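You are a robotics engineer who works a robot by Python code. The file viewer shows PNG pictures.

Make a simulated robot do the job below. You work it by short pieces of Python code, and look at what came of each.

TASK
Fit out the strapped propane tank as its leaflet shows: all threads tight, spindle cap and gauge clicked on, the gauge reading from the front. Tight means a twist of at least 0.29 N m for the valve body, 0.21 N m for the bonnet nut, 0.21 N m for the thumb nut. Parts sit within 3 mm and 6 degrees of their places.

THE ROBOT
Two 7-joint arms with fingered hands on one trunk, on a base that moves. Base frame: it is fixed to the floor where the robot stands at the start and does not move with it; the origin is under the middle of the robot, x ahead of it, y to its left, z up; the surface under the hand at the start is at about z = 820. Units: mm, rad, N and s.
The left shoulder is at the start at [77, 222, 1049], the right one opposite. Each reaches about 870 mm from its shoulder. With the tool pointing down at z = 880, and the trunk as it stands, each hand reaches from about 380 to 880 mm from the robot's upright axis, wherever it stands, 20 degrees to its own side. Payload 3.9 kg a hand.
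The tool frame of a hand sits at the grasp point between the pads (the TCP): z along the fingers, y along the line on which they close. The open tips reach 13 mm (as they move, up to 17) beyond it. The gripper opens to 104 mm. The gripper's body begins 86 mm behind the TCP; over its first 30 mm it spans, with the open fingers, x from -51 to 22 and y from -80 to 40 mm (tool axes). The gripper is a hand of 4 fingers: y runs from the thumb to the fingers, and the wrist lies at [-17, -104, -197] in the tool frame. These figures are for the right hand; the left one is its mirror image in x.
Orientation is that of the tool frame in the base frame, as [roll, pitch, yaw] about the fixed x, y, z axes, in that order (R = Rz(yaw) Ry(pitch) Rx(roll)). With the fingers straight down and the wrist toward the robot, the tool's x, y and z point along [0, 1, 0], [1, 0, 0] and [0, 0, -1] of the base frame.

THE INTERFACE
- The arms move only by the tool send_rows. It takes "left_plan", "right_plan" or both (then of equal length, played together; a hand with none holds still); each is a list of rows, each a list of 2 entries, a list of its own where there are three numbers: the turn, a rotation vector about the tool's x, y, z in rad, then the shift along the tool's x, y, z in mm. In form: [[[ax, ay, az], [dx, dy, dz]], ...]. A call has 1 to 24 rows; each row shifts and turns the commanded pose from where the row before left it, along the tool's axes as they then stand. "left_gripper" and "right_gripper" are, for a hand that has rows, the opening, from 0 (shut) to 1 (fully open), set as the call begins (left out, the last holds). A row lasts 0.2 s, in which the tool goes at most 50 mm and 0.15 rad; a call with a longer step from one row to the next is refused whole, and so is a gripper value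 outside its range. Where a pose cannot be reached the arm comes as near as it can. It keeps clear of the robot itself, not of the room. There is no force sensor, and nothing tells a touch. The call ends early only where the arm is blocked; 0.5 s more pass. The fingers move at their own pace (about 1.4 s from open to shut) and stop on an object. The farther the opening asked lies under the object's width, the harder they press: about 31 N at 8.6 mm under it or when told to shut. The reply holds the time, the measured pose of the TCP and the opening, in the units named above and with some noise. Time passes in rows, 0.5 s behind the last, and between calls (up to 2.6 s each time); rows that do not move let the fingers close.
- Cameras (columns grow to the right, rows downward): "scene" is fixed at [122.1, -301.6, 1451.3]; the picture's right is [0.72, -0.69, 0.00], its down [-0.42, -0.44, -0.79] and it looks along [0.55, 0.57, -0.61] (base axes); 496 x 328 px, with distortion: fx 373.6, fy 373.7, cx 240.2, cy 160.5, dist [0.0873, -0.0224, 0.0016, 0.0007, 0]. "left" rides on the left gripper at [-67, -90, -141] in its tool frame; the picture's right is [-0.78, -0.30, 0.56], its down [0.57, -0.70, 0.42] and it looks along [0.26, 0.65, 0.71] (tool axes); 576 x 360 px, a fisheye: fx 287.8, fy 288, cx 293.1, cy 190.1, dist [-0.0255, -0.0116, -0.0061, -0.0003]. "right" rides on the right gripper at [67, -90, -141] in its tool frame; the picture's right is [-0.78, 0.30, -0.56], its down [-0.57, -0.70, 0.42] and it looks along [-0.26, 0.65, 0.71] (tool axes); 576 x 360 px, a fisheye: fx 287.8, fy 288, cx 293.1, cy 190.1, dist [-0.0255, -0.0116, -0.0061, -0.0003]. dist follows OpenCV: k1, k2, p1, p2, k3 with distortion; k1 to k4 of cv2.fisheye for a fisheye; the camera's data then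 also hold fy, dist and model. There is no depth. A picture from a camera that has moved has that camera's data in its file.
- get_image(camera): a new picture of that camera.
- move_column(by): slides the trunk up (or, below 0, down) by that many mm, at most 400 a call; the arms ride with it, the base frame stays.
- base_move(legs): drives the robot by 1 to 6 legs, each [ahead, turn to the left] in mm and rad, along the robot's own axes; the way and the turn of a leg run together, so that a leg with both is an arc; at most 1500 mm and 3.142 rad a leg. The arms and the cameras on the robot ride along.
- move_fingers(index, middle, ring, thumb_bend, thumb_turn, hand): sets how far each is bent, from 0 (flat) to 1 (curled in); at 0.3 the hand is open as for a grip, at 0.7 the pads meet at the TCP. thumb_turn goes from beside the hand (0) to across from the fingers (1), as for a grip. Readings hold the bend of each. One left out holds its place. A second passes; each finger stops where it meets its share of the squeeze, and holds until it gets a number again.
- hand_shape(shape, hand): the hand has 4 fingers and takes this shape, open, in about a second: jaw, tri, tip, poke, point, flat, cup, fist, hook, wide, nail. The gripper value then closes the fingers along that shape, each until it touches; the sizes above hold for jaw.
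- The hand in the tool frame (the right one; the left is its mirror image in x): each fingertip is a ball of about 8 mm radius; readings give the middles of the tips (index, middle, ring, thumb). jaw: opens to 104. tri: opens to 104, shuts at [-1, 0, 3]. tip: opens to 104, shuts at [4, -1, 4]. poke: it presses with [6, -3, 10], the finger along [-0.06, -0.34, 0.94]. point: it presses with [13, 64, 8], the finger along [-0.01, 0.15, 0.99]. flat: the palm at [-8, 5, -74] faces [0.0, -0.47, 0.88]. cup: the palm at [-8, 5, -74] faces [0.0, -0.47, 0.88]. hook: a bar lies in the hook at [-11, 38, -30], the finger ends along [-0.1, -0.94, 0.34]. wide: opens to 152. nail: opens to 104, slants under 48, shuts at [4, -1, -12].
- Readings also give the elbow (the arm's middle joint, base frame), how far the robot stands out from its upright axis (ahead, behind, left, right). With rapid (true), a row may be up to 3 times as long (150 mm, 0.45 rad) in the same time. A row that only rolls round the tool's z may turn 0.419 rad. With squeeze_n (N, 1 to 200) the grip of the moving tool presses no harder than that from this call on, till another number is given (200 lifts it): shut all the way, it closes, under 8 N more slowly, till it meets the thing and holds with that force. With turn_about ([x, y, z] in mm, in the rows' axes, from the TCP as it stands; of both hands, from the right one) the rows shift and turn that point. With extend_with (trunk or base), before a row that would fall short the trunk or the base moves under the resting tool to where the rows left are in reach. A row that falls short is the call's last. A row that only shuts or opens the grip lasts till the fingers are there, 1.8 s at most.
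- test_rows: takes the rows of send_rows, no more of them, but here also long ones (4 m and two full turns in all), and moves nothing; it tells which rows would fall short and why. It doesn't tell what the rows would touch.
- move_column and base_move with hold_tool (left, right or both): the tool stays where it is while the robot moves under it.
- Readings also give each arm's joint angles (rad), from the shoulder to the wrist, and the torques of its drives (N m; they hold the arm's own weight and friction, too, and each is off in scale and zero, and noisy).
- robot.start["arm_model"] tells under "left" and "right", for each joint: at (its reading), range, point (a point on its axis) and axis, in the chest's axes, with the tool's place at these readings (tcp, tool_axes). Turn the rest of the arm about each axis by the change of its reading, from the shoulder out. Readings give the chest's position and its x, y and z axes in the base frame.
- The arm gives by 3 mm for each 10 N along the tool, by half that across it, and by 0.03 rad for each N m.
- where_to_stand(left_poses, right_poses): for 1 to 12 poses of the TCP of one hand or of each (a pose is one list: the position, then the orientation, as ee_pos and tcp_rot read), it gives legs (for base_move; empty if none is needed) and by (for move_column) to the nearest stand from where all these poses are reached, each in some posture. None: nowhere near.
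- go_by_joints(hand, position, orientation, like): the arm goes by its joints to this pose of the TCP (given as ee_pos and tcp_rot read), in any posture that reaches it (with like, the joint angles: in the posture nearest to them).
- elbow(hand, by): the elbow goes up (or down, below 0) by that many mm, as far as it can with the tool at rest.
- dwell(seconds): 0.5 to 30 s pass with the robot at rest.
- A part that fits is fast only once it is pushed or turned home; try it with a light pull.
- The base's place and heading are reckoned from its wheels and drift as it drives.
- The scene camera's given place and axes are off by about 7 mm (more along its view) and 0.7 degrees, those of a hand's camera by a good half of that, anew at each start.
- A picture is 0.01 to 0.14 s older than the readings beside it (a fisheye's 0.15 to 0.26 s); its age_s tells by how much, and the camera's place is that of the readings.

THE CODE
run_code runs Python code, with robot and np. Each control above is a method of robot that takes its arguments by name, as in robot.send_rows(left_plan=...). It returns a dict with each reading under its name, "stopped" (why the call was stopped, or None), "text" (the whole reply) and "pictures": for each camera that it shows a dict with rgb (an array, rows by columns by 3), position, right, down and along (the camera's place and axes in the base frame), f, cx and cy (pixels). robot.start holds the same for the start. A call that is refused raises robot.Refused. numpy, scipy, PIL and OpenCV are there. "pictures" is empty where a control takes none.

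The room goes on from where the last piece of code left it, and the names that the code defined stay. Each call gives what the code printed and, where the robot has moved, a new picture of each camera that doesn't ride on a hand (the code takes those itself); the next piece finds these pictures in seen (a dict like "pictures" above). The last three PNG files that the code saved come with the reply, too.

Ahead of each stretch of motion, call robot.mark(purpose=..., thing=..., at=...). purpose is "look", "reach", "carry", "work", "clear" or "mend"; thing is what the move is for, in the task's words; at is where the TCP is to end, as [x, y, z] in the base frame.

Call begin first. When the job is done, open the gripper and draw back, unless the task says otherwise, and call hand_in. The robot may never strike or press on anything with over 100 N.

Request:
begin()

```text
The code runs in /workdir/runs/start0.
time: 0.0
left_ee_pos: [456.2, 401.1, 1067.2]
left_tcp_rot: [3.14, 0.0, 1.571]
left_gripper_width: 103.6
left_shape: jaw
left_bend: [0.3, 0.3, 0.3, 0.3, 0.98]
left_fingertips: [[-11.5, 58.8, 3.0], [11.4, 60.1, 4.5], [34.3, 60.1, -0.4], [0.3, -60.2, 0.9]]
left_joint angles: [0.363, 1.194, 0.508, 2.173, 1.319, -1.943, 0.496]
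left_joint torques: [10.53, 9.57, 4.74, 0.52, -0.71, 0.93, 0.0]
left_elbow: [160.6, 489.3, 974.6]
right_ee_pos: [605.2, -123.9, 1090.3]
right_tcp_rot: [3.141, -0.001, 1.571]
right_gripper_width: 103.7
right_shape: jaw
right_bend: [0.3, 0.3, 0.3, 0.3, 0.98]
right_fingertips: [[12.2, 58.4, 2.8], [-11.0, 60.0, 3.6], [-35.4, 59.6, 0.2], [0.5, -59.2, 0.2]]
right_joint angles: [1.532, 1.038, -0.785, 1.485, -1.892, 1.644, -2.438]
right_joint torques: [14.24, 4.45, 8.8, -1.17, 0.09, -0.69, 0.09]
right_elbow: [317.5, -386.3, 1127.3]
trunk travel left (down, up): [-500.0, 440.0]
robot x, y, heading: [3.3, 0.4, 0.0]
stands out: [682.0, 235.0, 568.0, 462.0]
chest position: [0.4, -0.7, 1047.3]
chest axes: [[1.0, 0.0, -0.0002], [0.0, 1.0, -0.0001], [0.0002, 0.0001, 1.0]]
at 0 s; pictures: scene
```

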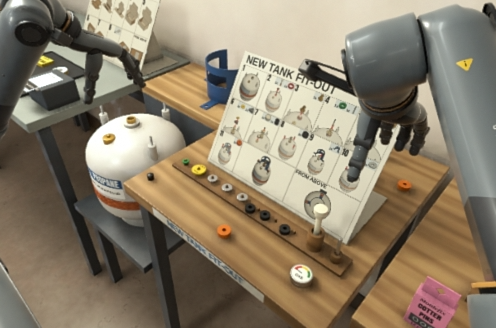

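```python
import numpy as np, cv2, json
from PIL import Image
print(robot.start.keys())
print(robot.start["arm_model"])
def save(p,name,s=1):
    im=Image.fromarray(p['rgb'])
    if s!=1: im=im.resize((int(im.width*s),int(im.height*s)),Image.LANCZOS)
    im.save(name)
pics={}
for c in ['scene','left','right']:
    r=robot.get_image(camera=c)
    p=r['pictures'][c]; pics[c]=p
    print(c,{k:v for k,v in p.items() if k!='rgb'})
    save(p,c+'.png',3 if c=='scene' else 2.5)
```

```text
dict_keys(['stopped', 'text', 'time', 'left_ee_pos', 'left_tcp_rot', 'left_gripper_width', 'left_shape', 'left_bend', 'left_fingertips', 'left_joint angles', 'left_joint torques', 'left_elbow', 'right_ee_pos', 'right_tcp_rot', 'right_gripper_width', 'right_shape', 'right_bend', 'right_fingertips', 'right_joint angles', 'right_joint torques', 'right_elbow', 'trunk travel left (down, up)', 'robot x, y, heading', 'stands out', 'chest position', 'chest axes', 'pictures', 'arm_model'])
{'left': {'at': [0.36303, 1.19468, 0.50719, 2.17381, 1.32034, -1.9422, 0.4955], 'range': [[-1.15192, 2.96706], [-0.40143, 2.56563], [-2.56563, 2.56563], [0.03491, 2.51327], [-2.86234, 2.86234], [-2.00713, 2.00713], [-3.00197, 3.00197]], 'point': [[69.8, 153.5, 0.1], [77.1, 222.6, 1.4], [96.4, 302.2, -27.1], [161.7, 490.8, -72.0], [226.3, 466.6, 17.6], [350.7, 418.1, 216.8], [383.8, 418.1, 172.8]], 'axis': [[0.0001, -0.9553, -0.2956], [0.9348, -0.1049, 0.3393], [-0.2223, -0.918, 0.3283], [0.6962, -0.3852, -0.6057], [-0.4362, 0.4432, -0.7832], [-0.3797, -0.8797, -0.2863], [-0.602, -0.0001, 0.7985]], 'slides': [False, False, False, False, False, False, False], 'tcp': [455.2, 401.3, 20.2], 'tool_axes': [[0.0, 1.0, 0.0001], [1.0, 0.0, 0.0002], [0.0002, 0.0001, -1.0]]}, 'right': {'at': [1.53292, 1.03865, -0.7854, 1.48493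, -1.89106, 1.6434, -2.4391], 'range': [[-1.15192, 2.96706], [-0.40143, 2.56563], [-2.56563, 2.56563], [0.03491, 2.51327], [-2.86234, 2.86234], [-2.00713, 2.00713], [-3.00197, 3.00197]], 'point': [[69.8, -153.6, 0.1], [90.3, -217.3, 18.9], [154.4, -273.8, 33.9], [319.0, -384.7, 83.7], [401.1, -335.6, 143.9], [500.0, -139.2, 239.6], [533.1, -139.2, 195.7]], 'axis': [[-0.0001, -0.9554, 0.2954], [-0.0378, -0.2952, -0.9547], [0.7388, -0.6515, 0.1722], [-0.449, -0.2854, 0.8467], [0.564, 0.6445, 0.5163], [-0.5164, 0.7631, -0.3885], [0.6017, 0.0006, -0.7987]], 'slides': [False, False, False, False, False, False, False], 'tcp': [604.5, -122.3, 43.1], 'tool_axes': [[-0.0005, 1.0, 0.0004], [1.0, 0.0005, -0.0001], [-0.0001, 0.0004, -1.0]]}}
scene {'position': array([ 122.1, -301.6, 1451.3]), 'right': array([ 0.7225, -0.6913,  0.    ]), 'down': array([-0.4207, -0.4397, -0.7935]), 'along': array([ 0.5486,  0.5733, -0.6086]), 'f': 373.6, 'cx': 240.2, 'cy': 160.5, 'fy': 373.7, 'dist': array([ 0.0873, -0.0224,  0.0016,  0.0007,  0.    ]), 'model': 'radial', 'age_s': 0.112}
left {'position': array([ 365.9,  333.9, 1207.9]), 'right': array([-0.2961, -0.776 , -0.5569]), 'down': array([-0.7013,  0.5724, -0.4249]), 'along': array([ 0.6485,  0.2647, -0.7137]), 'f': 287.8, 'cx': 293.1, 'cy': 190.1, 'fy': 288.0, 'dist': array([-0.0255, -0.0116, -0.0061, -0.0003]), 'model': 'fisheye', 'age_s': 0.216}
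right {'position': array([ 514. ,  -55.3, 1230. ]), 'right': array([ 0.2957, -0.7762,  0.5568]), 'down': array([-0.7018, -0.572 , -0.4246]), 'along': array([ 0.648 , -0.2652, -0.7139]), 'f': 287.8, 'cx': 293.1, 'cy': 190.1, 'fy': 288.0, 'dist': array([-0.0255, -0.0116, -0.0061, -0.0003]), 'model': 'fisheye', 'age_s': 0.182}
at 0 s; pictures: scene.png, left.png, right.png
```

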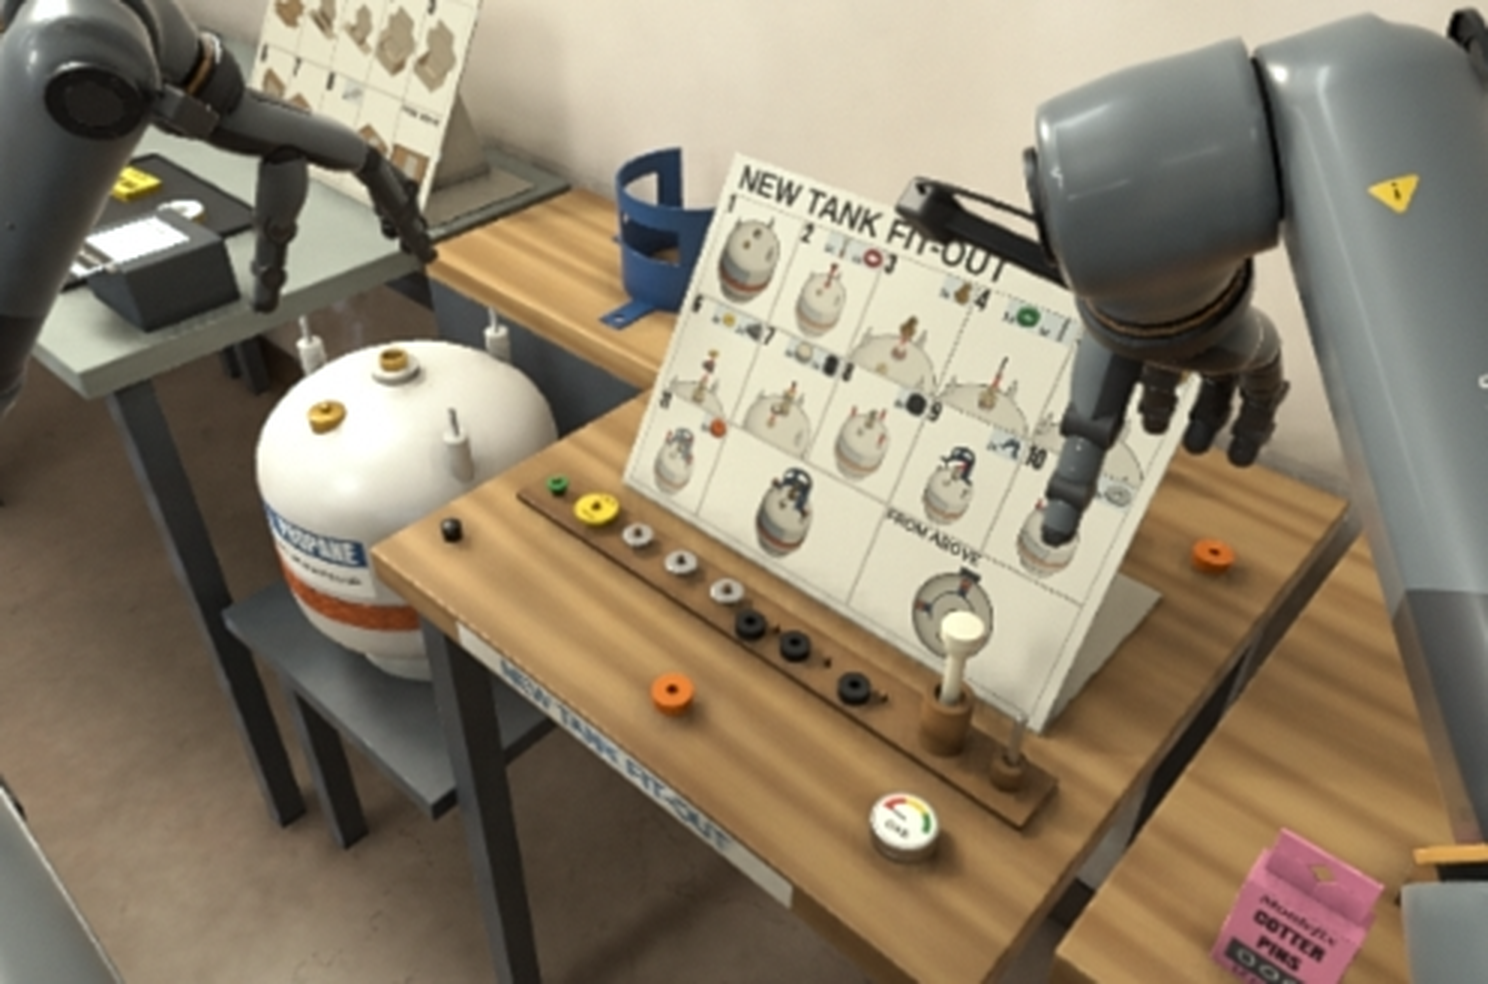

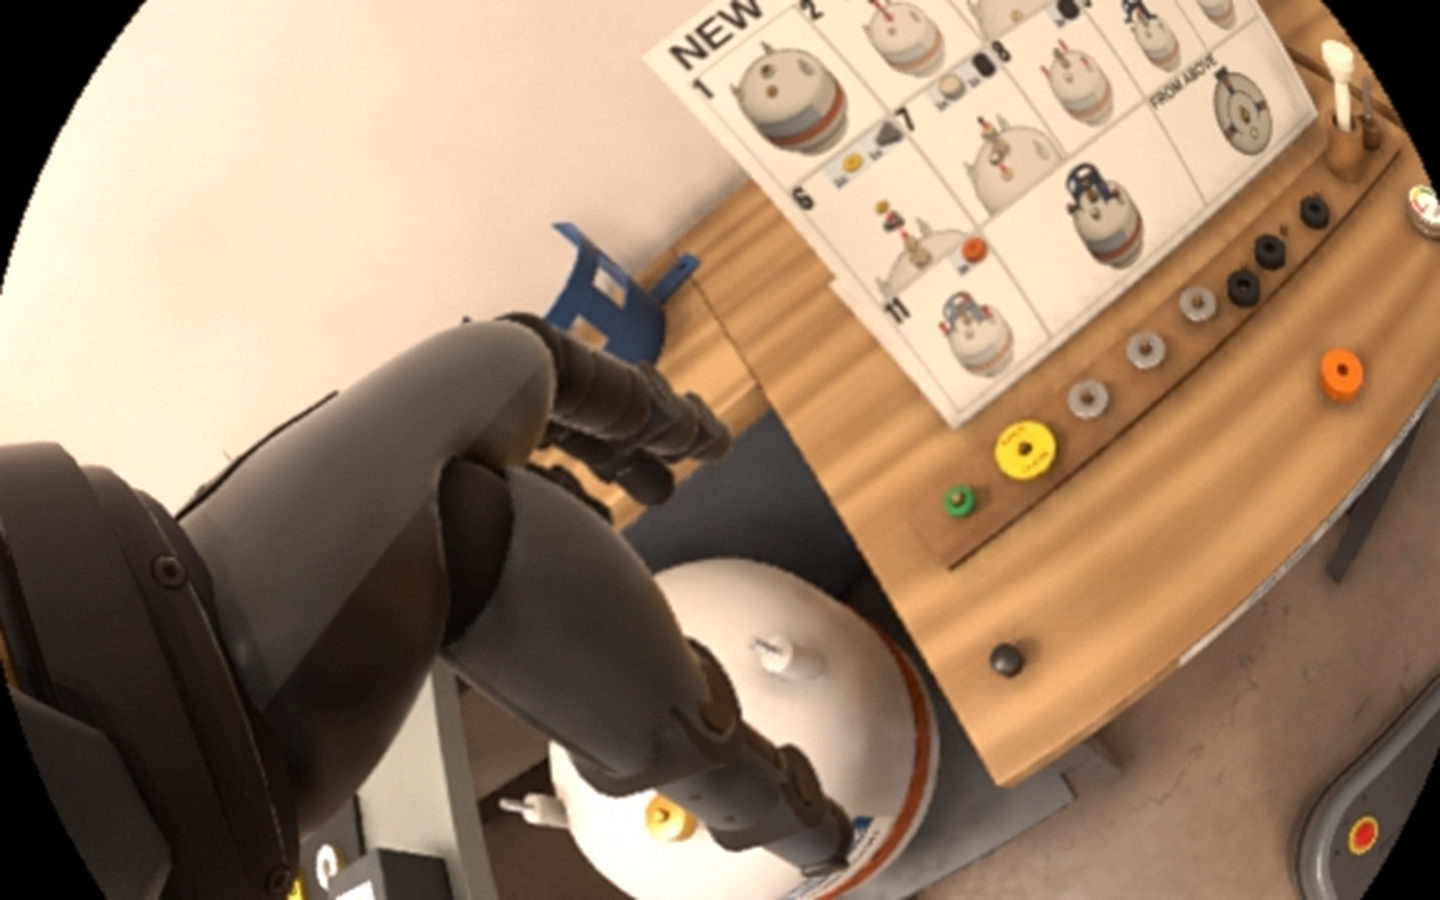

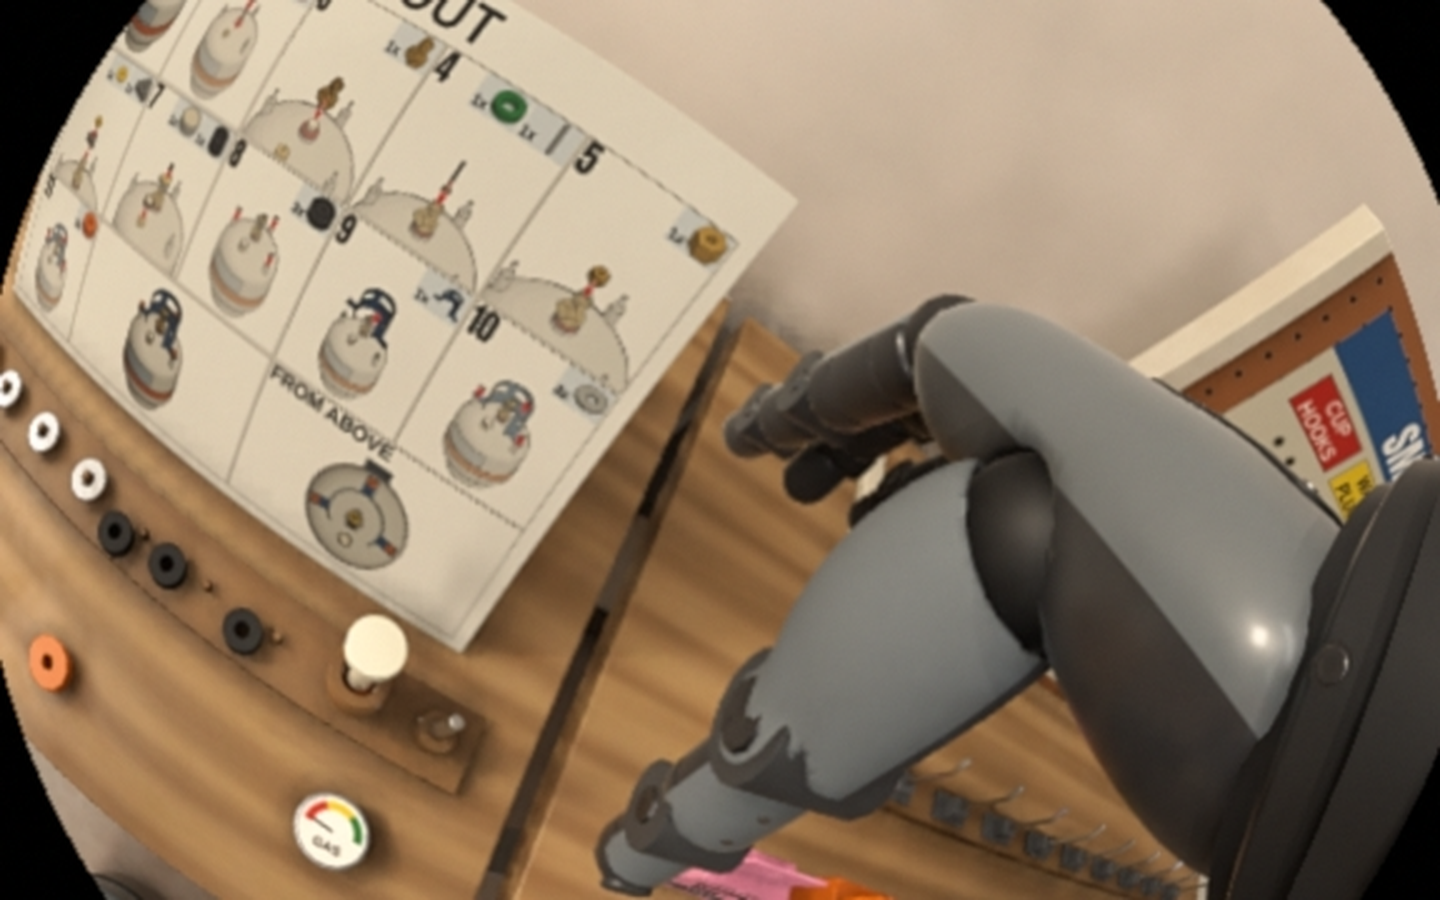

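```python
from scipy.spatial.transform import Rotation as Rot
def grab(c,n=6):
    ps=[robot.get_image(camera=c)['pictures'][c] for i in range(n)]
    p=dict(ps[-1]); p['rgb']=np.clip(np.mean([q['rgb'].astype(float) for q in ps],0)+.5,0,255).astype(np.uint8)
    for k in ['position','right','down','along']: p[k]=np.mean([q[k] for q in ps],0)
    return p
def KR(p):
    K=np.array([[p['f'],0,p['cx']],[0,p['fy'],p['cy']],[0,0,1.]])
    R=np.array([p['right'],p['down'],p['along']],float)
    U,S,V=np.linalg.svd(R); R=U@V
    return K,R
def proj(p,X):
    X=np.atleast_2d(np.array(X,float)); K,R=KR(p)
    c=(X-p['position'])@R.T
    if p['model']=='fisheye':
        r=np.hypot(c[:,0],c[:,1])+1e-12; th=np.arctan2(r,c[:,2]); k=p['dist']
        td=th*(1+k[0]*th**2+k[1]*th**4+k[2]*th**6+k[3]*th**8)
        td=np.where(th>1.5,9,td)
        return np.stack([K[0,0]*td*c[:,0]/r+K[0,2],K[1,1]*td*c[:,1]/r+K[1,2]],1)
    x=c[:,0]/c[:,2];y=c[:,1]/c[:,2];k=p['dist'];r2=x*x+y*y
    f=1+k[0]*r2+k[1]*r2**2+k[4]*r2**3
    xd=x*f+2*k[2]*x*y+k[3]*(r2+2*x*x); yd=y*f+k[2]*(r2+2*y*y)+2*k[3]*x*y
    return np.stack([K[0,0]*xd+K[0,2],K[1,1]*yd+K[1,2]],1)
def ray(p,uv):
    K,R=KR(p)
    if p['model']=='fisheye':
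        x=(uv[0]-K[0,2])/K[0,0];y=(uv[1]-K[1,2])/K[1,1];td=np.hypot(x,y)+1e-12;k=p['dist'];th=td
        for i in range(30): th=td/(1+k[0]*th**2+k[1]*th**4+k[2]*th**6+k[3]*th**8)
        d=np.array([np.sin(th)*x/td,np.sin(th)*y/td,np.cos(th)])
    else:
        q=cv2.undistortPoints(np.array([[uv]],float),K,np.array(p['dist']))[0,0]; d=np.array([q[0],q[1],1]); d/=np.linalg.norm(d)
    return R.T@d
def onz(p,uv,z):
    d=ray(p,uv); return p['position']+d*(z-p['position'][2])/d[2]
def tri(obs):
    A=np.zeros((3,3));b=np.zeros(3)
    for p,uv in obs:
        d=ray(p,uv);M=np.eye(3)-np.outer(d,d);A+=M;b+=M@p['position']
    X=np.linalg.solve(A,b)
    return X,[np.round(proj(p,X)[0]-np.array(uv),1).tolist() for p,uv in obs]
def crop(p,box,s,name,grid=True):
    x0,y0,x1,y1=box
    M=np.array([[s,0,-s*x0],[0,s,-s*y0]],float)
    im=cv2.warpAffine(p['rgb'],M,(int((x1-x0)*s),int((y1-y0)*s)),flags=cv2.INTER_LANCZOS4)
    if grid:
        st=10 if (x1-x0)<160 else 20 if (x1-x0)<320 else 50
        for x in range(-(-x0//st)*st,x1,st):
            cv2.line(im,(int((x-x0)*s),0),(int((x-x0)*s),8),(0,255,255),1);cv2.putText(im,str(x),(int((x-x0)*s)+2,20),0,0.45,(0,255,255),1)
        for y in range(-(-y0//st)*st,y1,st):
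            cv2.line(im,(0,int((y-y0)*s)),(8,int((y-y0)*s)),(0,255,255),1);cv2.putText(im,str(y),(10,int((y-y0)*s)+4),0,0.45,(0,255,255),1)
    if name: Image.fromarray(im).save(name)
    return im
def planeview(p,O,U,V,w,h,s):
    # O top-left corner, U right, V down, w,h in mm, s px/mm
    a,b=np.meshgrid(np.arange(int(w*s))/s,np.arange(int(h*s))/s)
    X=np.array(O)+a.reshape(-1,1)*np.array(U)+b.reshape(-1,1)*np.array(V)
    uv=proj(p,X).astype(np.float32)
    return cv2.remap(p['rgb'],uv[:,0].reshape(a.shape),uv[:,1].reshape(a.shape),cv2.INTER_LANCZOS4)
P0={c:grab(c,8) for c in ['scene','left','right']}
S=P0['scene'];L=P0['left'];Rr=P0['right']
print('TL',tri([(S,(736/3,153/3)),(L,(645/2.5,54/2.5))]))
print('BL',tri([(S,(624/3,478/3)),(L,(955/2.5,427/2.5))]))
print('BR',tri([(S,(1040/3,730/3)),(L,(1316/2.5,116/2.5)),(Rr,(461/2.5,651/2.5))]))
print('orange',tri([(S,(672/3,688/3)),(L,(1342/2.5,370/2.5)),(Rr,(47/2.5,661/2.5))]))
print('gauge',tri([(S,(904/3,820/3)),(Rr,(331/2.5,830/2.5))]))
print('green',tri([(S,(556/3,484/3)),(L,(959/2.5,500/2.5))]))
print('cap',tri([(S,(451/3,529/3)),(L,(1006/2.5,659/2.5))]))
print('stud',tri([(S,(452/3,410/3)),(L,(755/2.5,643/2.5))]))
print('stud',tri([(S,(304/3,318/3)),(L,(503/2.5,803/2.5))]))
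print('gport',tri([(S,(326/3,408/3)),(L,(663/2.5,815/2.5))]))
crop(S,(195,40,405,250),6,'a.png')
crop(L,(250,0,540,180),5,'b.png')
crop(Rr,(0,0,330,270),4.5,'c.png')
```

```text
TL (array([ 744.31054899,  330.99800721, 1100.42717111]), [[-0.1, 2.4], [-3.4, -2.2]])
BL (array([607.21403094, 324.55714211, 855.02042047]), [[1.0, -1.2], [1.4, 2.5]])
BR (array([644.91778154, -84.04859086, 832.64457653]), [[2.7, 1.4], [1.9, -0.1], [-4.5, -4.3]])
orange (array([482.24396879, 112.60763762, 843.57255902]), [[4.0, 0.4], [2.5, 3.4], [-3.4, -3.6]])
gauge (array([509.91814716, -70.71523889, 849.05089778]), [[2.9, 0.4], [-4.0, 0.1]])
green (array([554.29221647, 346.60708278, 867.08280824]), [[2.1, -2.1], [2.6, 5.1]])
cap (array([466.80155039, 370.60192083, 852.99044203]), [[3.7, -2.1], [2.4, 7.6]])
stud (array([540.4738892 , 479.61773068, 884.79095501]), [[2.2, -1.8], [2.2, 5.2]])
stud (array([510.9581718 , 671.37560466, 913.26196554]), [[4.2, -2.0], [1.8, 7.7]])
gport (array([478.74513915, 590.5008963 , 861.62716105]), [[4.5, -1.8], [1.3, 8.2]])
at 0 s; pictures: a.png, b.png, c.png
```

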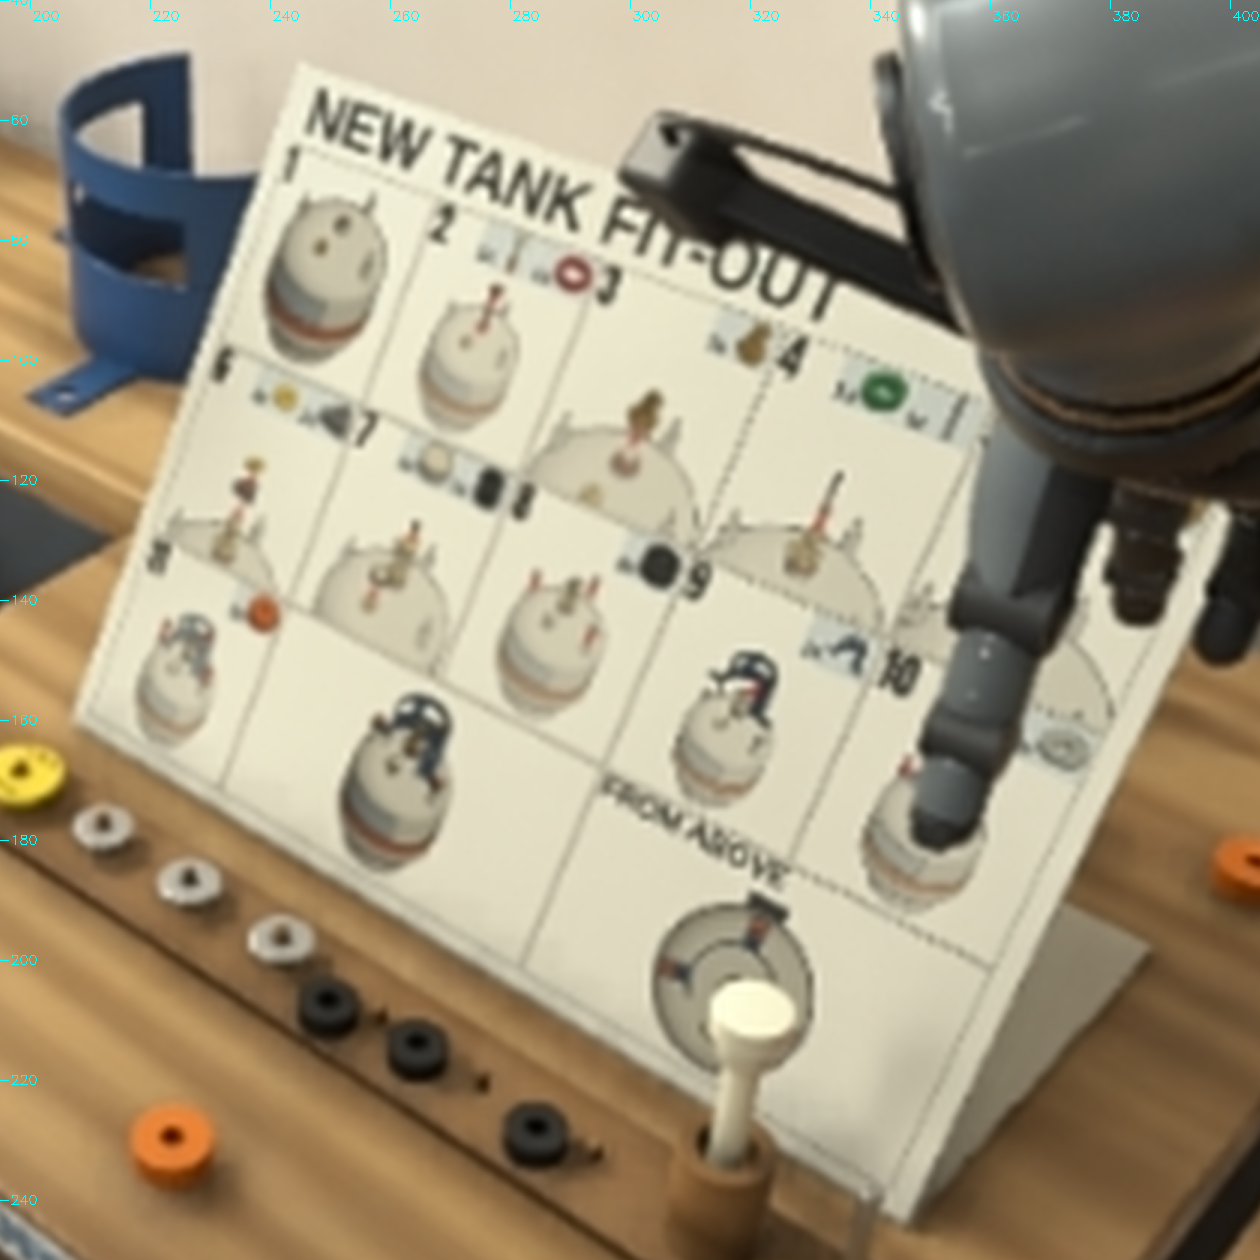

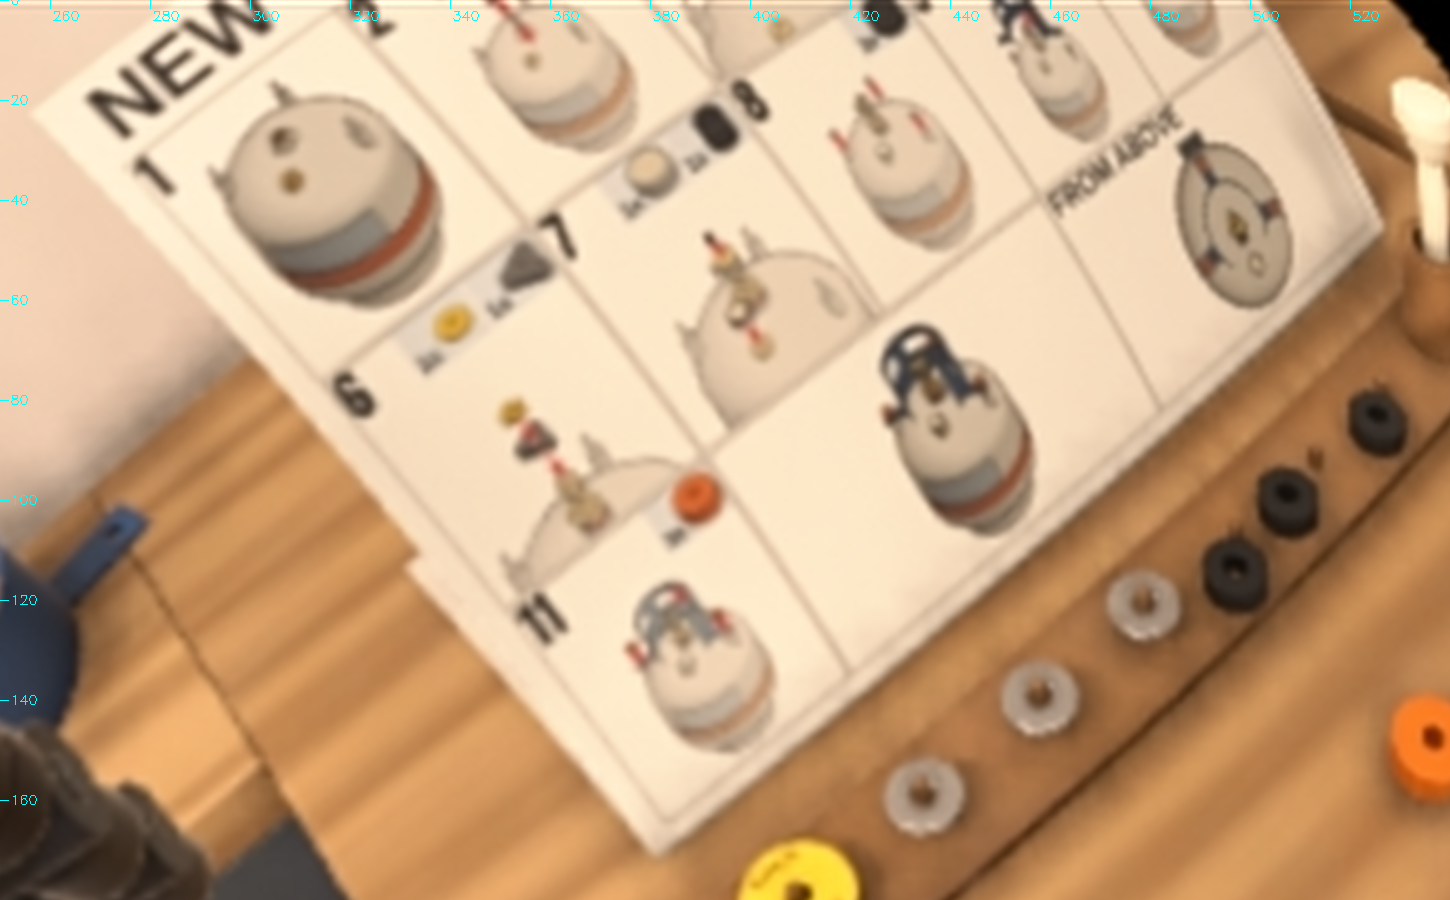

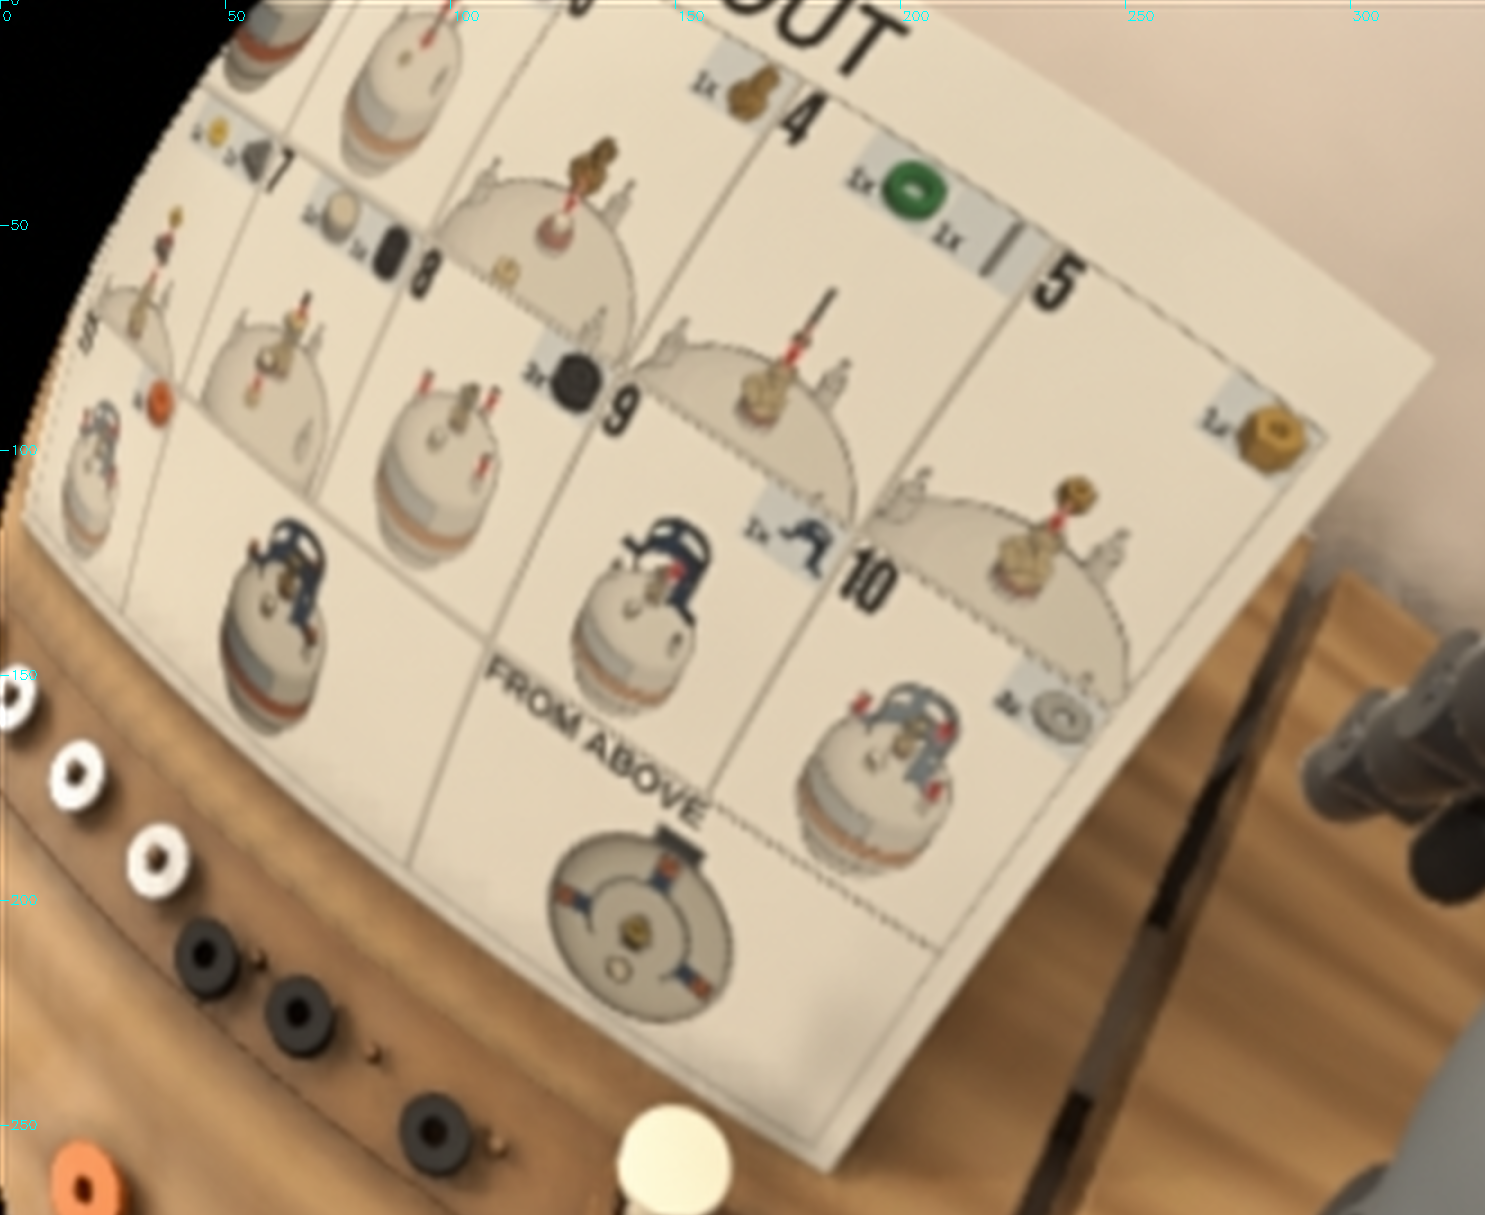

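```python
crop(S,(70,80,230,230),8,'a.png')
crop(S,(280,130,496,328),6,'b.png')
crop(S,(0,0,250,150),6,'c.png')
```

```text
at 0 s; pictures: a.png, b.png, c.png
```

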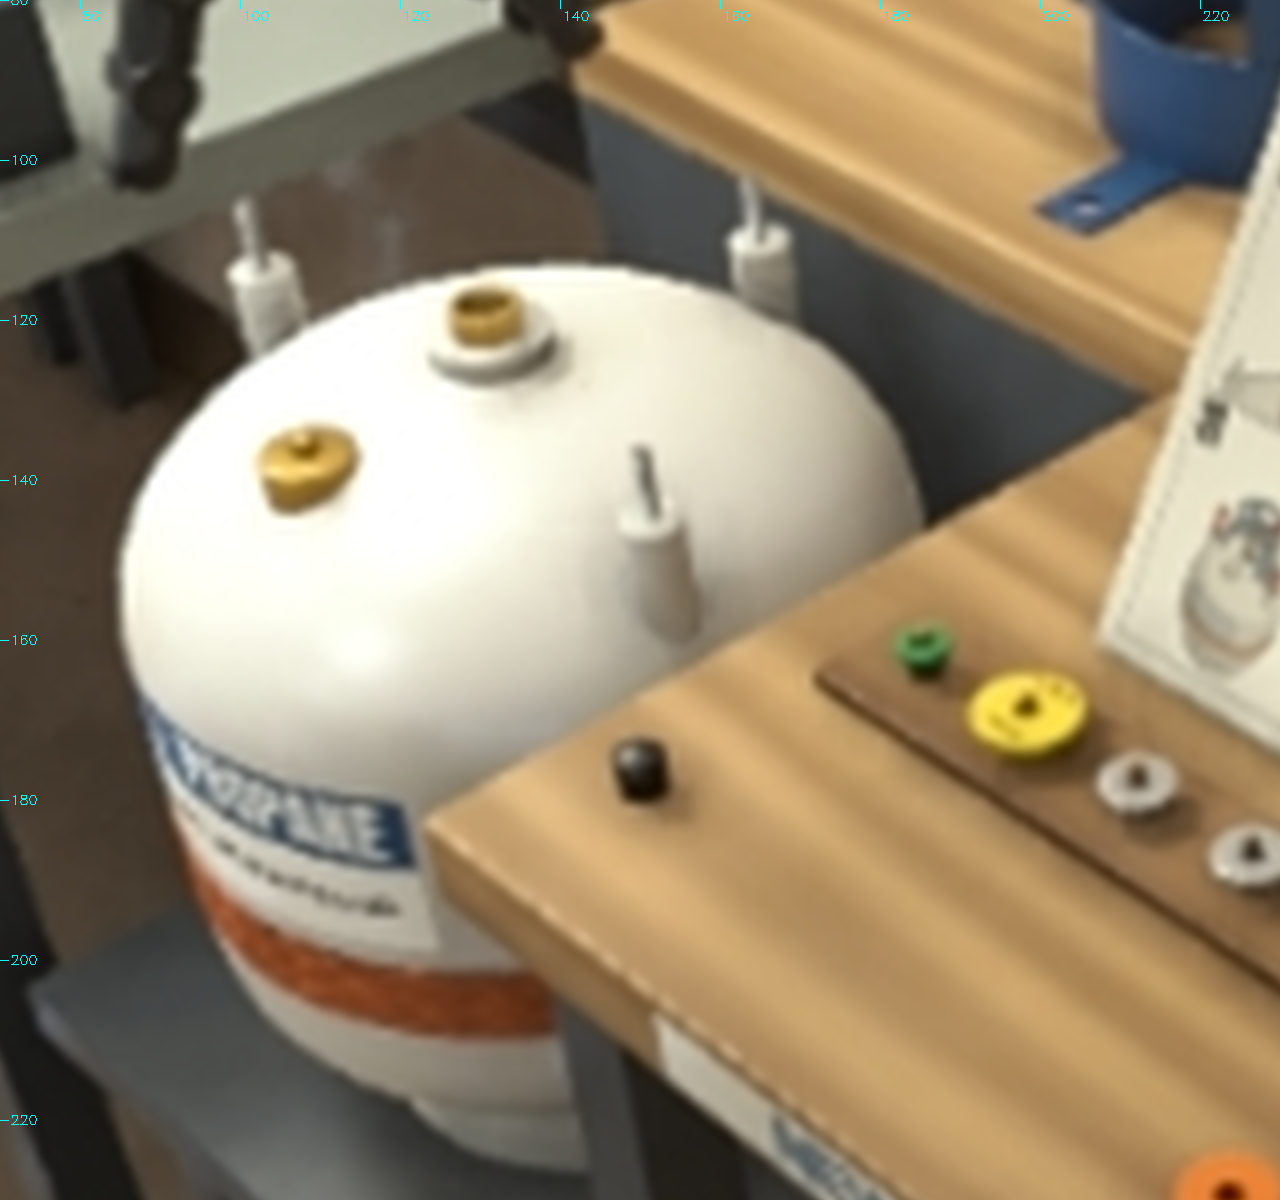

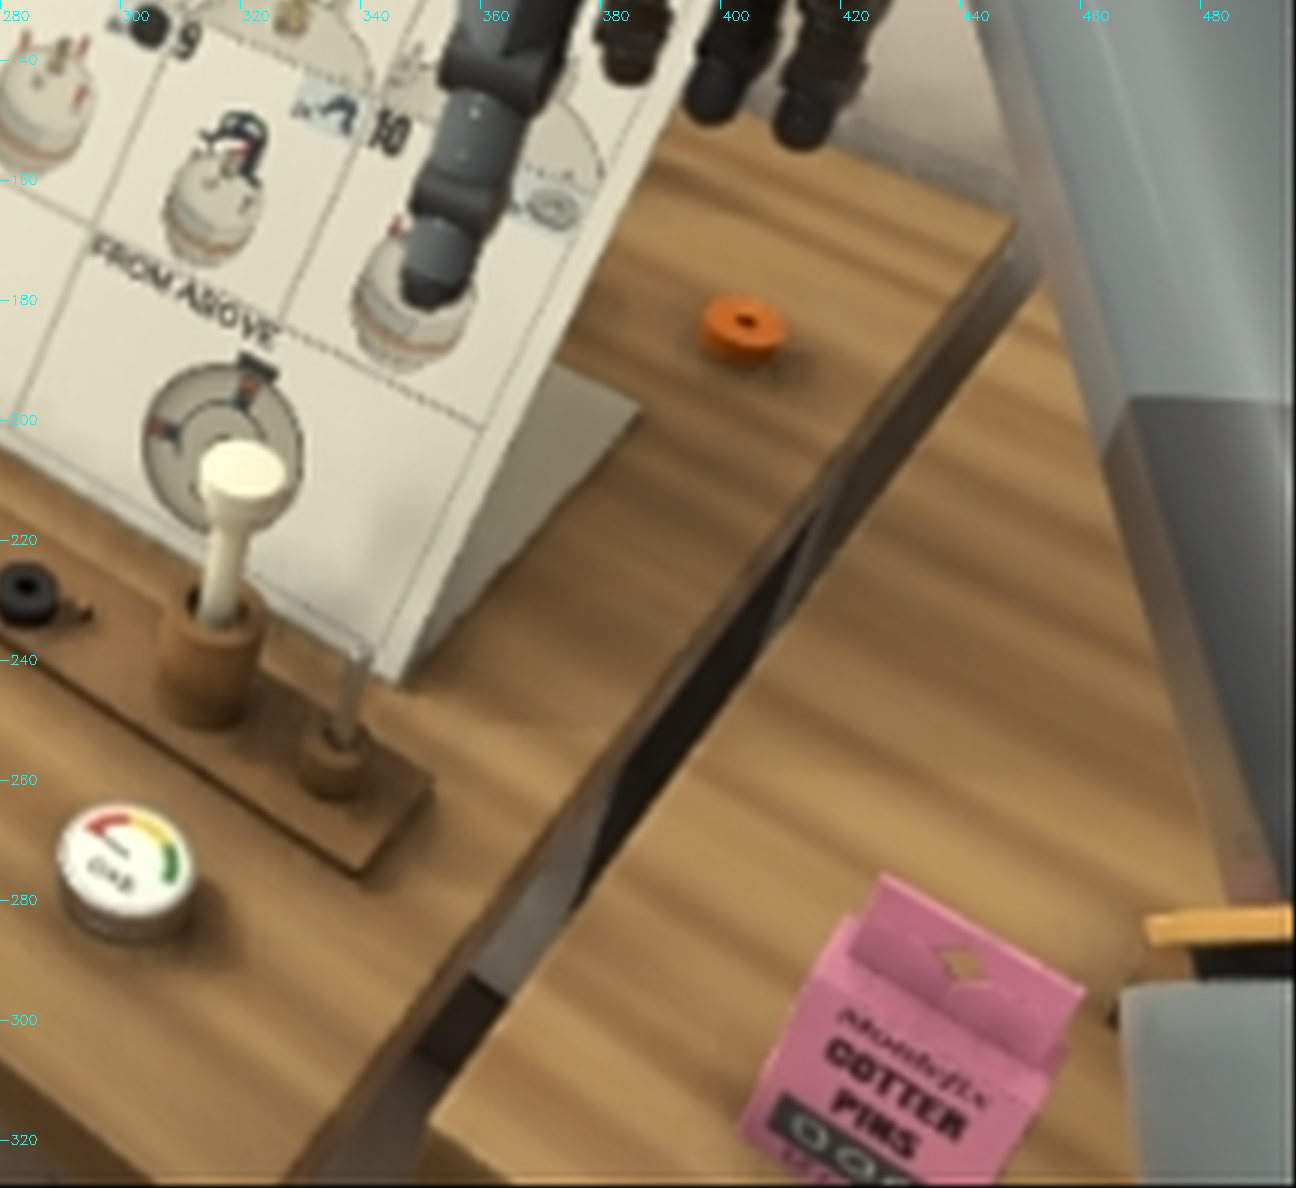

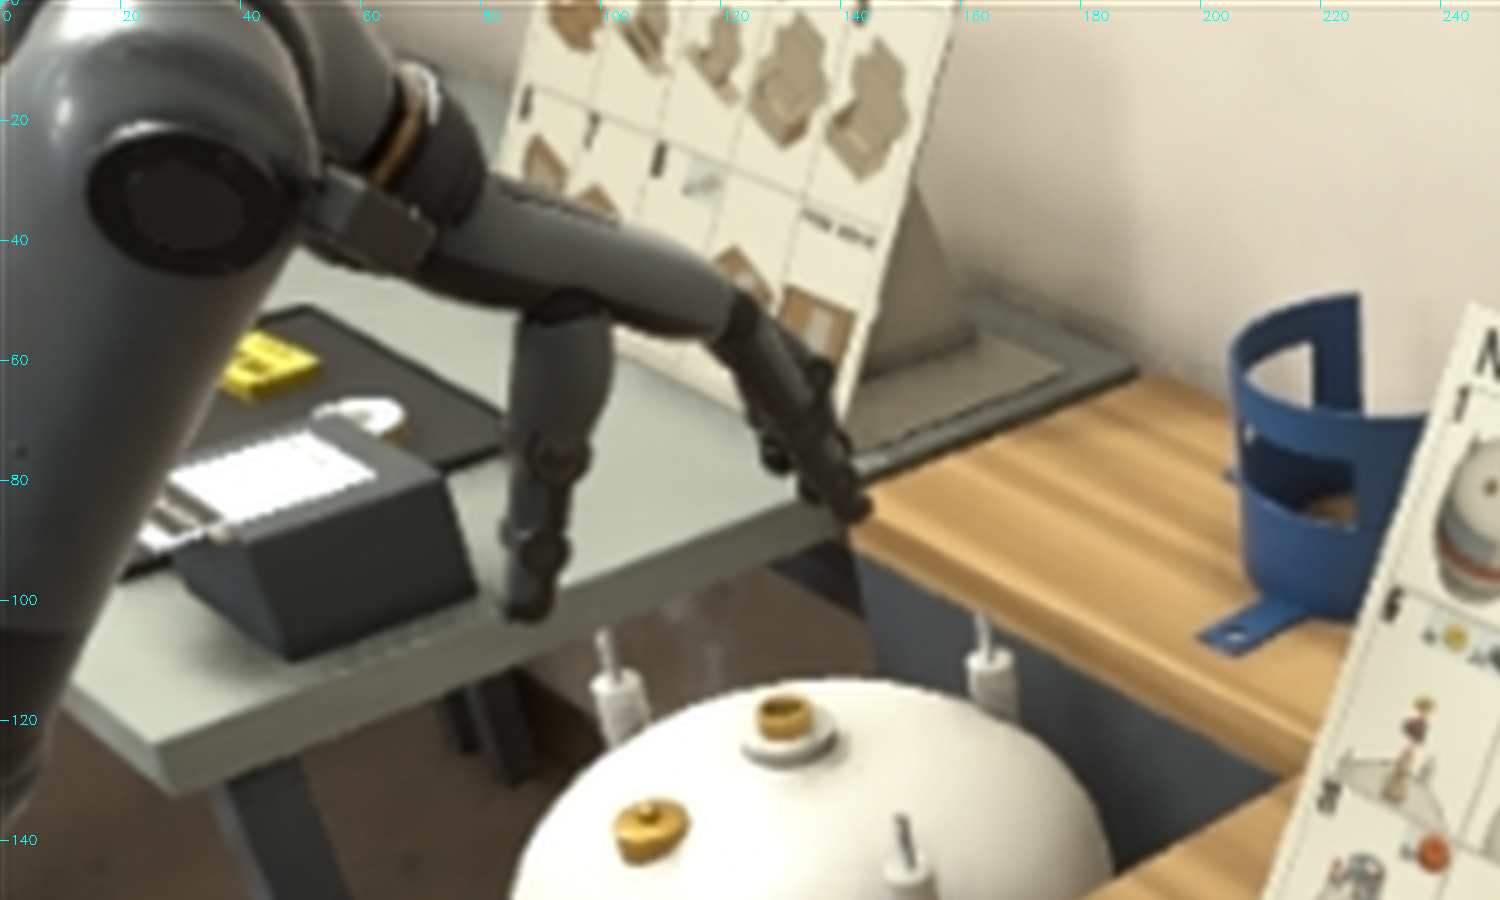

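```python
rs=[robot.get_image(camera='scene') for i in range(12)]
print(rs[0]['text'])
for k in ['left_ee_pos','left_tcp_rot','right_ee_pos','right_tcp_rot','left_fingertips','left_joint torques','robot x, y, heading','chest position','left_gripper_width']:
    if k in rs[0]:
        a=np.array([r[k] for r in rs]); print(k,np.round(a.mean(0),3),np.round(a.std(0),3))
for n,uv in dict(tFL=(374/3,549/3),tBR=(449,166),tR=(330,326),leafBR=(346.5,243.5),leafbaseBR=(386.5,198),nut2=(404,185),shelfFL=(142,88),shelfBL=(190,63),shelfFR=(214,130),foot=(206,106),ltabFR=(28,123),stripFL=(172,165),stripFR=(340,275),stripBR=(352,259)).items():
    print(n,np.round(onz(S,uv,820 if n not in('nut2',) else 832)))
print('base corner', [np.round(onz(L,(520,340),z)) for z in (100,200,300)], [np.round(onz(L,(576,272),z)) for z in (100,200,300)])
print('stand corner',tri([(S,(437/3,802/3)),(L,(1075/2.5,797/2.5))]))
print('table corner',tri([(S,(374/3,549/3)),(L,(1000/2.5,785/2.5))]))
```

```text
taken
tFL [413. 429. 820.]
tBR [1076. -108.  820.]
tR [ 478. -156.  820.]
leafBR [654. -74. 820.]
leafbaseBR [844. -60. 820.]
nut2 [904. -70. 832.]
shelfFL [733. 860. 820.]
shelfBL [1002.  921.  820.]
shelfFR [740. 462. 820.]
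foot [818. 595. 820.]
ltabFR [347. 889. 820.]
stripFL [543. 407. 820.]
stripFR [ 578. -109.  820.]
stripBR [ 628. -104.  820.]
base corner [array([173., 186., 100.]), array([191., 199., 200.]), array([208., 212., 300.])] [array([ 219., -146.,  100.]), array([ 232., -103.,  200.]), array([246., -60., 300.])]
stand corner (array([417.29877883, 410.19299478, 495.34594264]), [[3.0, -1.2], [0.5, 3.7]])
table corner (array([413.90087981, 405.93768459, 838.4900941 ]), [[3.9, -1.4], [1.1, 7.3]])
at 0 s; pictures: none, as the robot has not moved
```

```python
lib=r'''
import numpy as np
from scipy.spatial.transform import Rotation as Rot, Slerp
from scipy.optimize import least_squares, minimize
RD=np.array([[0,1,0],[1,0,0],[0,0,-1.]]).T
def Rz(d): return Rot.from_euler('z',d,degrees=True).as_matrix()
def Rx(d): return Rot.from_euler('x',d,degrees=True).as_matrix()
def Ry(d): return Rot.from_euler('y',d,degrees=True).as_matrix()
def Rdown(yaw,pitch=0,roll=0):
    # yaw: left turn about vertical; pitch>0: fingers lean forward (away from wrist); roll about tool y
    return Rz(yaw)@RD@Rx(-pitch)@Ry(roll)
def rpy(R): return Rot.from_matrix(R).as_euler('xyz').tolist()
AM=robot.start['arm_model']
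def rotm(a,t):
    K=np.array([[0,-a[2],a[1]],[a[2],0,-a[0]],[-a[1],a[0],0]]); return np.eye(3)+np.sin(t)*K+(1-np.cos(t))*K@K
_AM={h:dict(at=np.array(AM[h]['at']),P=np.array(AM[h]['point']),A=np.array(AM[h]['axis'])/np.linalg.norm(AM[h]['axis'],axis=1)[:,None],tcp=np.array(AM[h]['tcp']),T=np.array(AM[h]['tool_axes']).T,rng=np.array(AM[h]['range'])) for h in AM}
def fk(h,q,chest=None,full=False):
    m=_AM[h]; R=np.eye(3); t=np.zeros(3); pts=[]; axs=[]
    if chest is None: chest=CH()
    c,Rc=chest
    for i in range(7):
        pts.append(c+Rc@(R@m['P'][i]+t)); axs.append(Rc@R@m['A'][i])
        Ri=rotm(m['A'][i],q[i]-m['at'][i]); ti=m['P'][i]-Ri@m['P'][i]
        t=R@ti+t; R=R@Ri
    p=c+Rc@(R@m['tcp']+t); Rt=Rc@R@m['T']
    return (p,Rt,np.array(pts),np.array(axs)) if full else (p,Rt)
def ik(h,p,R,q0,chest=None,it=60,margin=0.05):
    m=_AM[h]; q=np.array(q0,float); lo=m['rng'][:,0]+margin; hi=m['rng'][:,1]-margin
    for k in range(it):
        pp,RR,pts,axs=fk(h,q,chest,True)
        e=np.r_[(p-pp)/200,Rot.from_matrix(R@RR.T).as_rotvec()]
        if np.linalg.norm(e)<1e-3: break
        J=np.vstack([np.cross(axs,pp-pts).T/200,axs.T])
        w=np.ones(7)
        for _ in range(3):
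            Jw=J*w; dq=w*(Jw.T@np.linalg.solve(Jw@Jw.T+0.002*np.eye(6),e))
            bad=((q+dq<lo)&(dq<0)&(q<=lo+1e-6))|((q+dq>hi)&(dq>0)&(q>=hi-1e-6))
            if not bad.any(): break
            w[bad]=0
        dq*=min(1,0.3/(np.abs(dq).max()+1e-9)); q=np.clip(q+dq,lo,hi)
    return q,np.linalg.norm(e)
ST=dict(last=robot.start)
def CH():
    r=ST['last']; return np.array(r['chest position']),np.array(r['chest axes']).T
def chest_at(x,y,hd,dz=0): return np.array([x,y,1047.3+dz]),Rz(hd)
def meas(h,r=None):
    r=r or ST['last']; return np.array(r[h+'_ee_pos']),Rot.from_euler('xyz',r[h+'_tcp_rot']).as_matrix()
def Q(h): return np.array(ST['last'][h+'_joint angles'])
CAMP={'left':np.array([-67,-90,-141.]),'right':np.array([67,-90,-141.])}
CAMR={'left':np.array([[-0.776,-0.296,0.557],[0.572,-0.701,0.425],[0.265,0.648,0.714]]),'right':np.array([[-0.776,0.296,-0.557],[-0.572,-0.701,0.425],[-0.265,0.648,0.714]])}
def vcam(h,p,R):
    q=dict(P0[h]); q['position']=p+R@CAMP[h]; A=CAMR[h]@R.T; q['right'],q['down'],q['along']=A; return q
'''
open('lib1.py','w').write(lib); exec(lib)
for h in ['left','right']:
    print(fk(h,Q(h))[0],meas(h)[0])
    print(np.round(np.linalg.norm(np.diff(_AM[h]['P'],axis=0),axis=1)))
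# candidate look poses
pts=np.array([[x,y,825] for x in (860,940,1020) for y in (-80,50,180,300)],float)
def leafx(y,z): return 650-0.09*(y+80)+(z-820)*0.49
def visible(c,X):
    s=np.linspace(0,1,60)[:,None]; Y=c+(X-c)*s
    d=Y[:,0]-leafx(Y[:,1],Y[:,2]); ins=(Y[:,1]>-90)&(Y[:,1]<335)&(Y[:,2]<1105)
    cr=(d[1:]*d[:-1]<0)&ins[1:]
    return not cr.any()
res=[]
rng=np.random.default_rng(0)
for i in range(6000):
    p=np.array([rng.uniform(650,900),rng.uniform(-350,-140),rng.uniform(950,1200)]); y,pi,ro=rng.uniform(0,70),rng.uniform(-10,50),rng.uniform(-30,30)
    R=Rdown(y,pi,ro); w=p+R@np.array([-17,-104,-197.])
    if np.linalg.norm(w-[77,-222,1049])>630: continue
    c=vcam('right',p,R); uv=proj(c,pts)
    ok=(uv[:,0]>40)&(uv[:,0]<285)&(uv[:,1]>10)&(uv[:,1]<340)
    v=np.array([visible(c['position'],X) for X in pts])
    res.append(((ok&v).sum(),p.round(),round(y),round(pi),round(ro),c['position'].round()))
res.sort(key=lambda a:-a[0])
for r in res[:12]: print(r, ik('right',r[1],Rdown(*r[2:5]),Q('right'))[1].round(3))
```

```text
[ 455.59485842  401.13503877 1067.44861947] [ 456.2  401.1 1067.2]
[ 69.  87. 205. 113. 240.  55.]
[ 604.96608849 -122.97777735 1089.85278135] [ 605.2 -123.9 1090.3]
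[ 70.  87. 205. 113. 240.  55.]
(np.int64(12), array([ 802., -320.,  998.]), 51, 50, -14, array([ 631., -375., 1006.])) 0.0
(np.int64(12), array([ 823., -234.,  974.]), 43, 38, -1, array([ 661., -291., 1028.])) 0.001
(np.int64(12), array([ 829., -262.,  991.]), 54, 48, -19, array([ 657., -316.,  999.])) 0.0
(np.int64(12), array([ 808., -310.,  971.]), 54, 29, -18, array([ 643., -356., 1026.])) 0.0
(np.int64(12), array([ 772., -342.,  960.]), 30, 43, 17, array([ 614., -408., 1013.])) 0.002
(np.int64(12), array([ 837., -290.,  999.]), 55, 47, -22, array([ 663., -337., 1006.])) 0.0
(np.int64(12), array([ 794., -317.,  968.]), 35, 49, 1, array([ 622., -361.,  994.])) 0.0
(np.int64(12), array([ 802., -323., 1032.]), 55, 44, -30, array([ 625., -352., 1033.])) 0.0
(np.int64(12), array([ 779., -312.,  975.]), 38, 31, 6, array([ 626., -365., 1054.])) 0.585
(np.int64(12), array([ 853., -228.,  964.]), 54, 36, -26, array([ 678., -263.,  991.])) 0.0
(np.int64(12), array([ 831., -201.,  957.]), 50, 49, -17, array([ 657., -245.,  964.])) 0.0
(np.int64(12), array([ 817., -273., 1014.]), 61, 31, -26, array([ 648., -325., 1052.])) 0.001
at 0 s; pictures: none, as the robot has not moved
```

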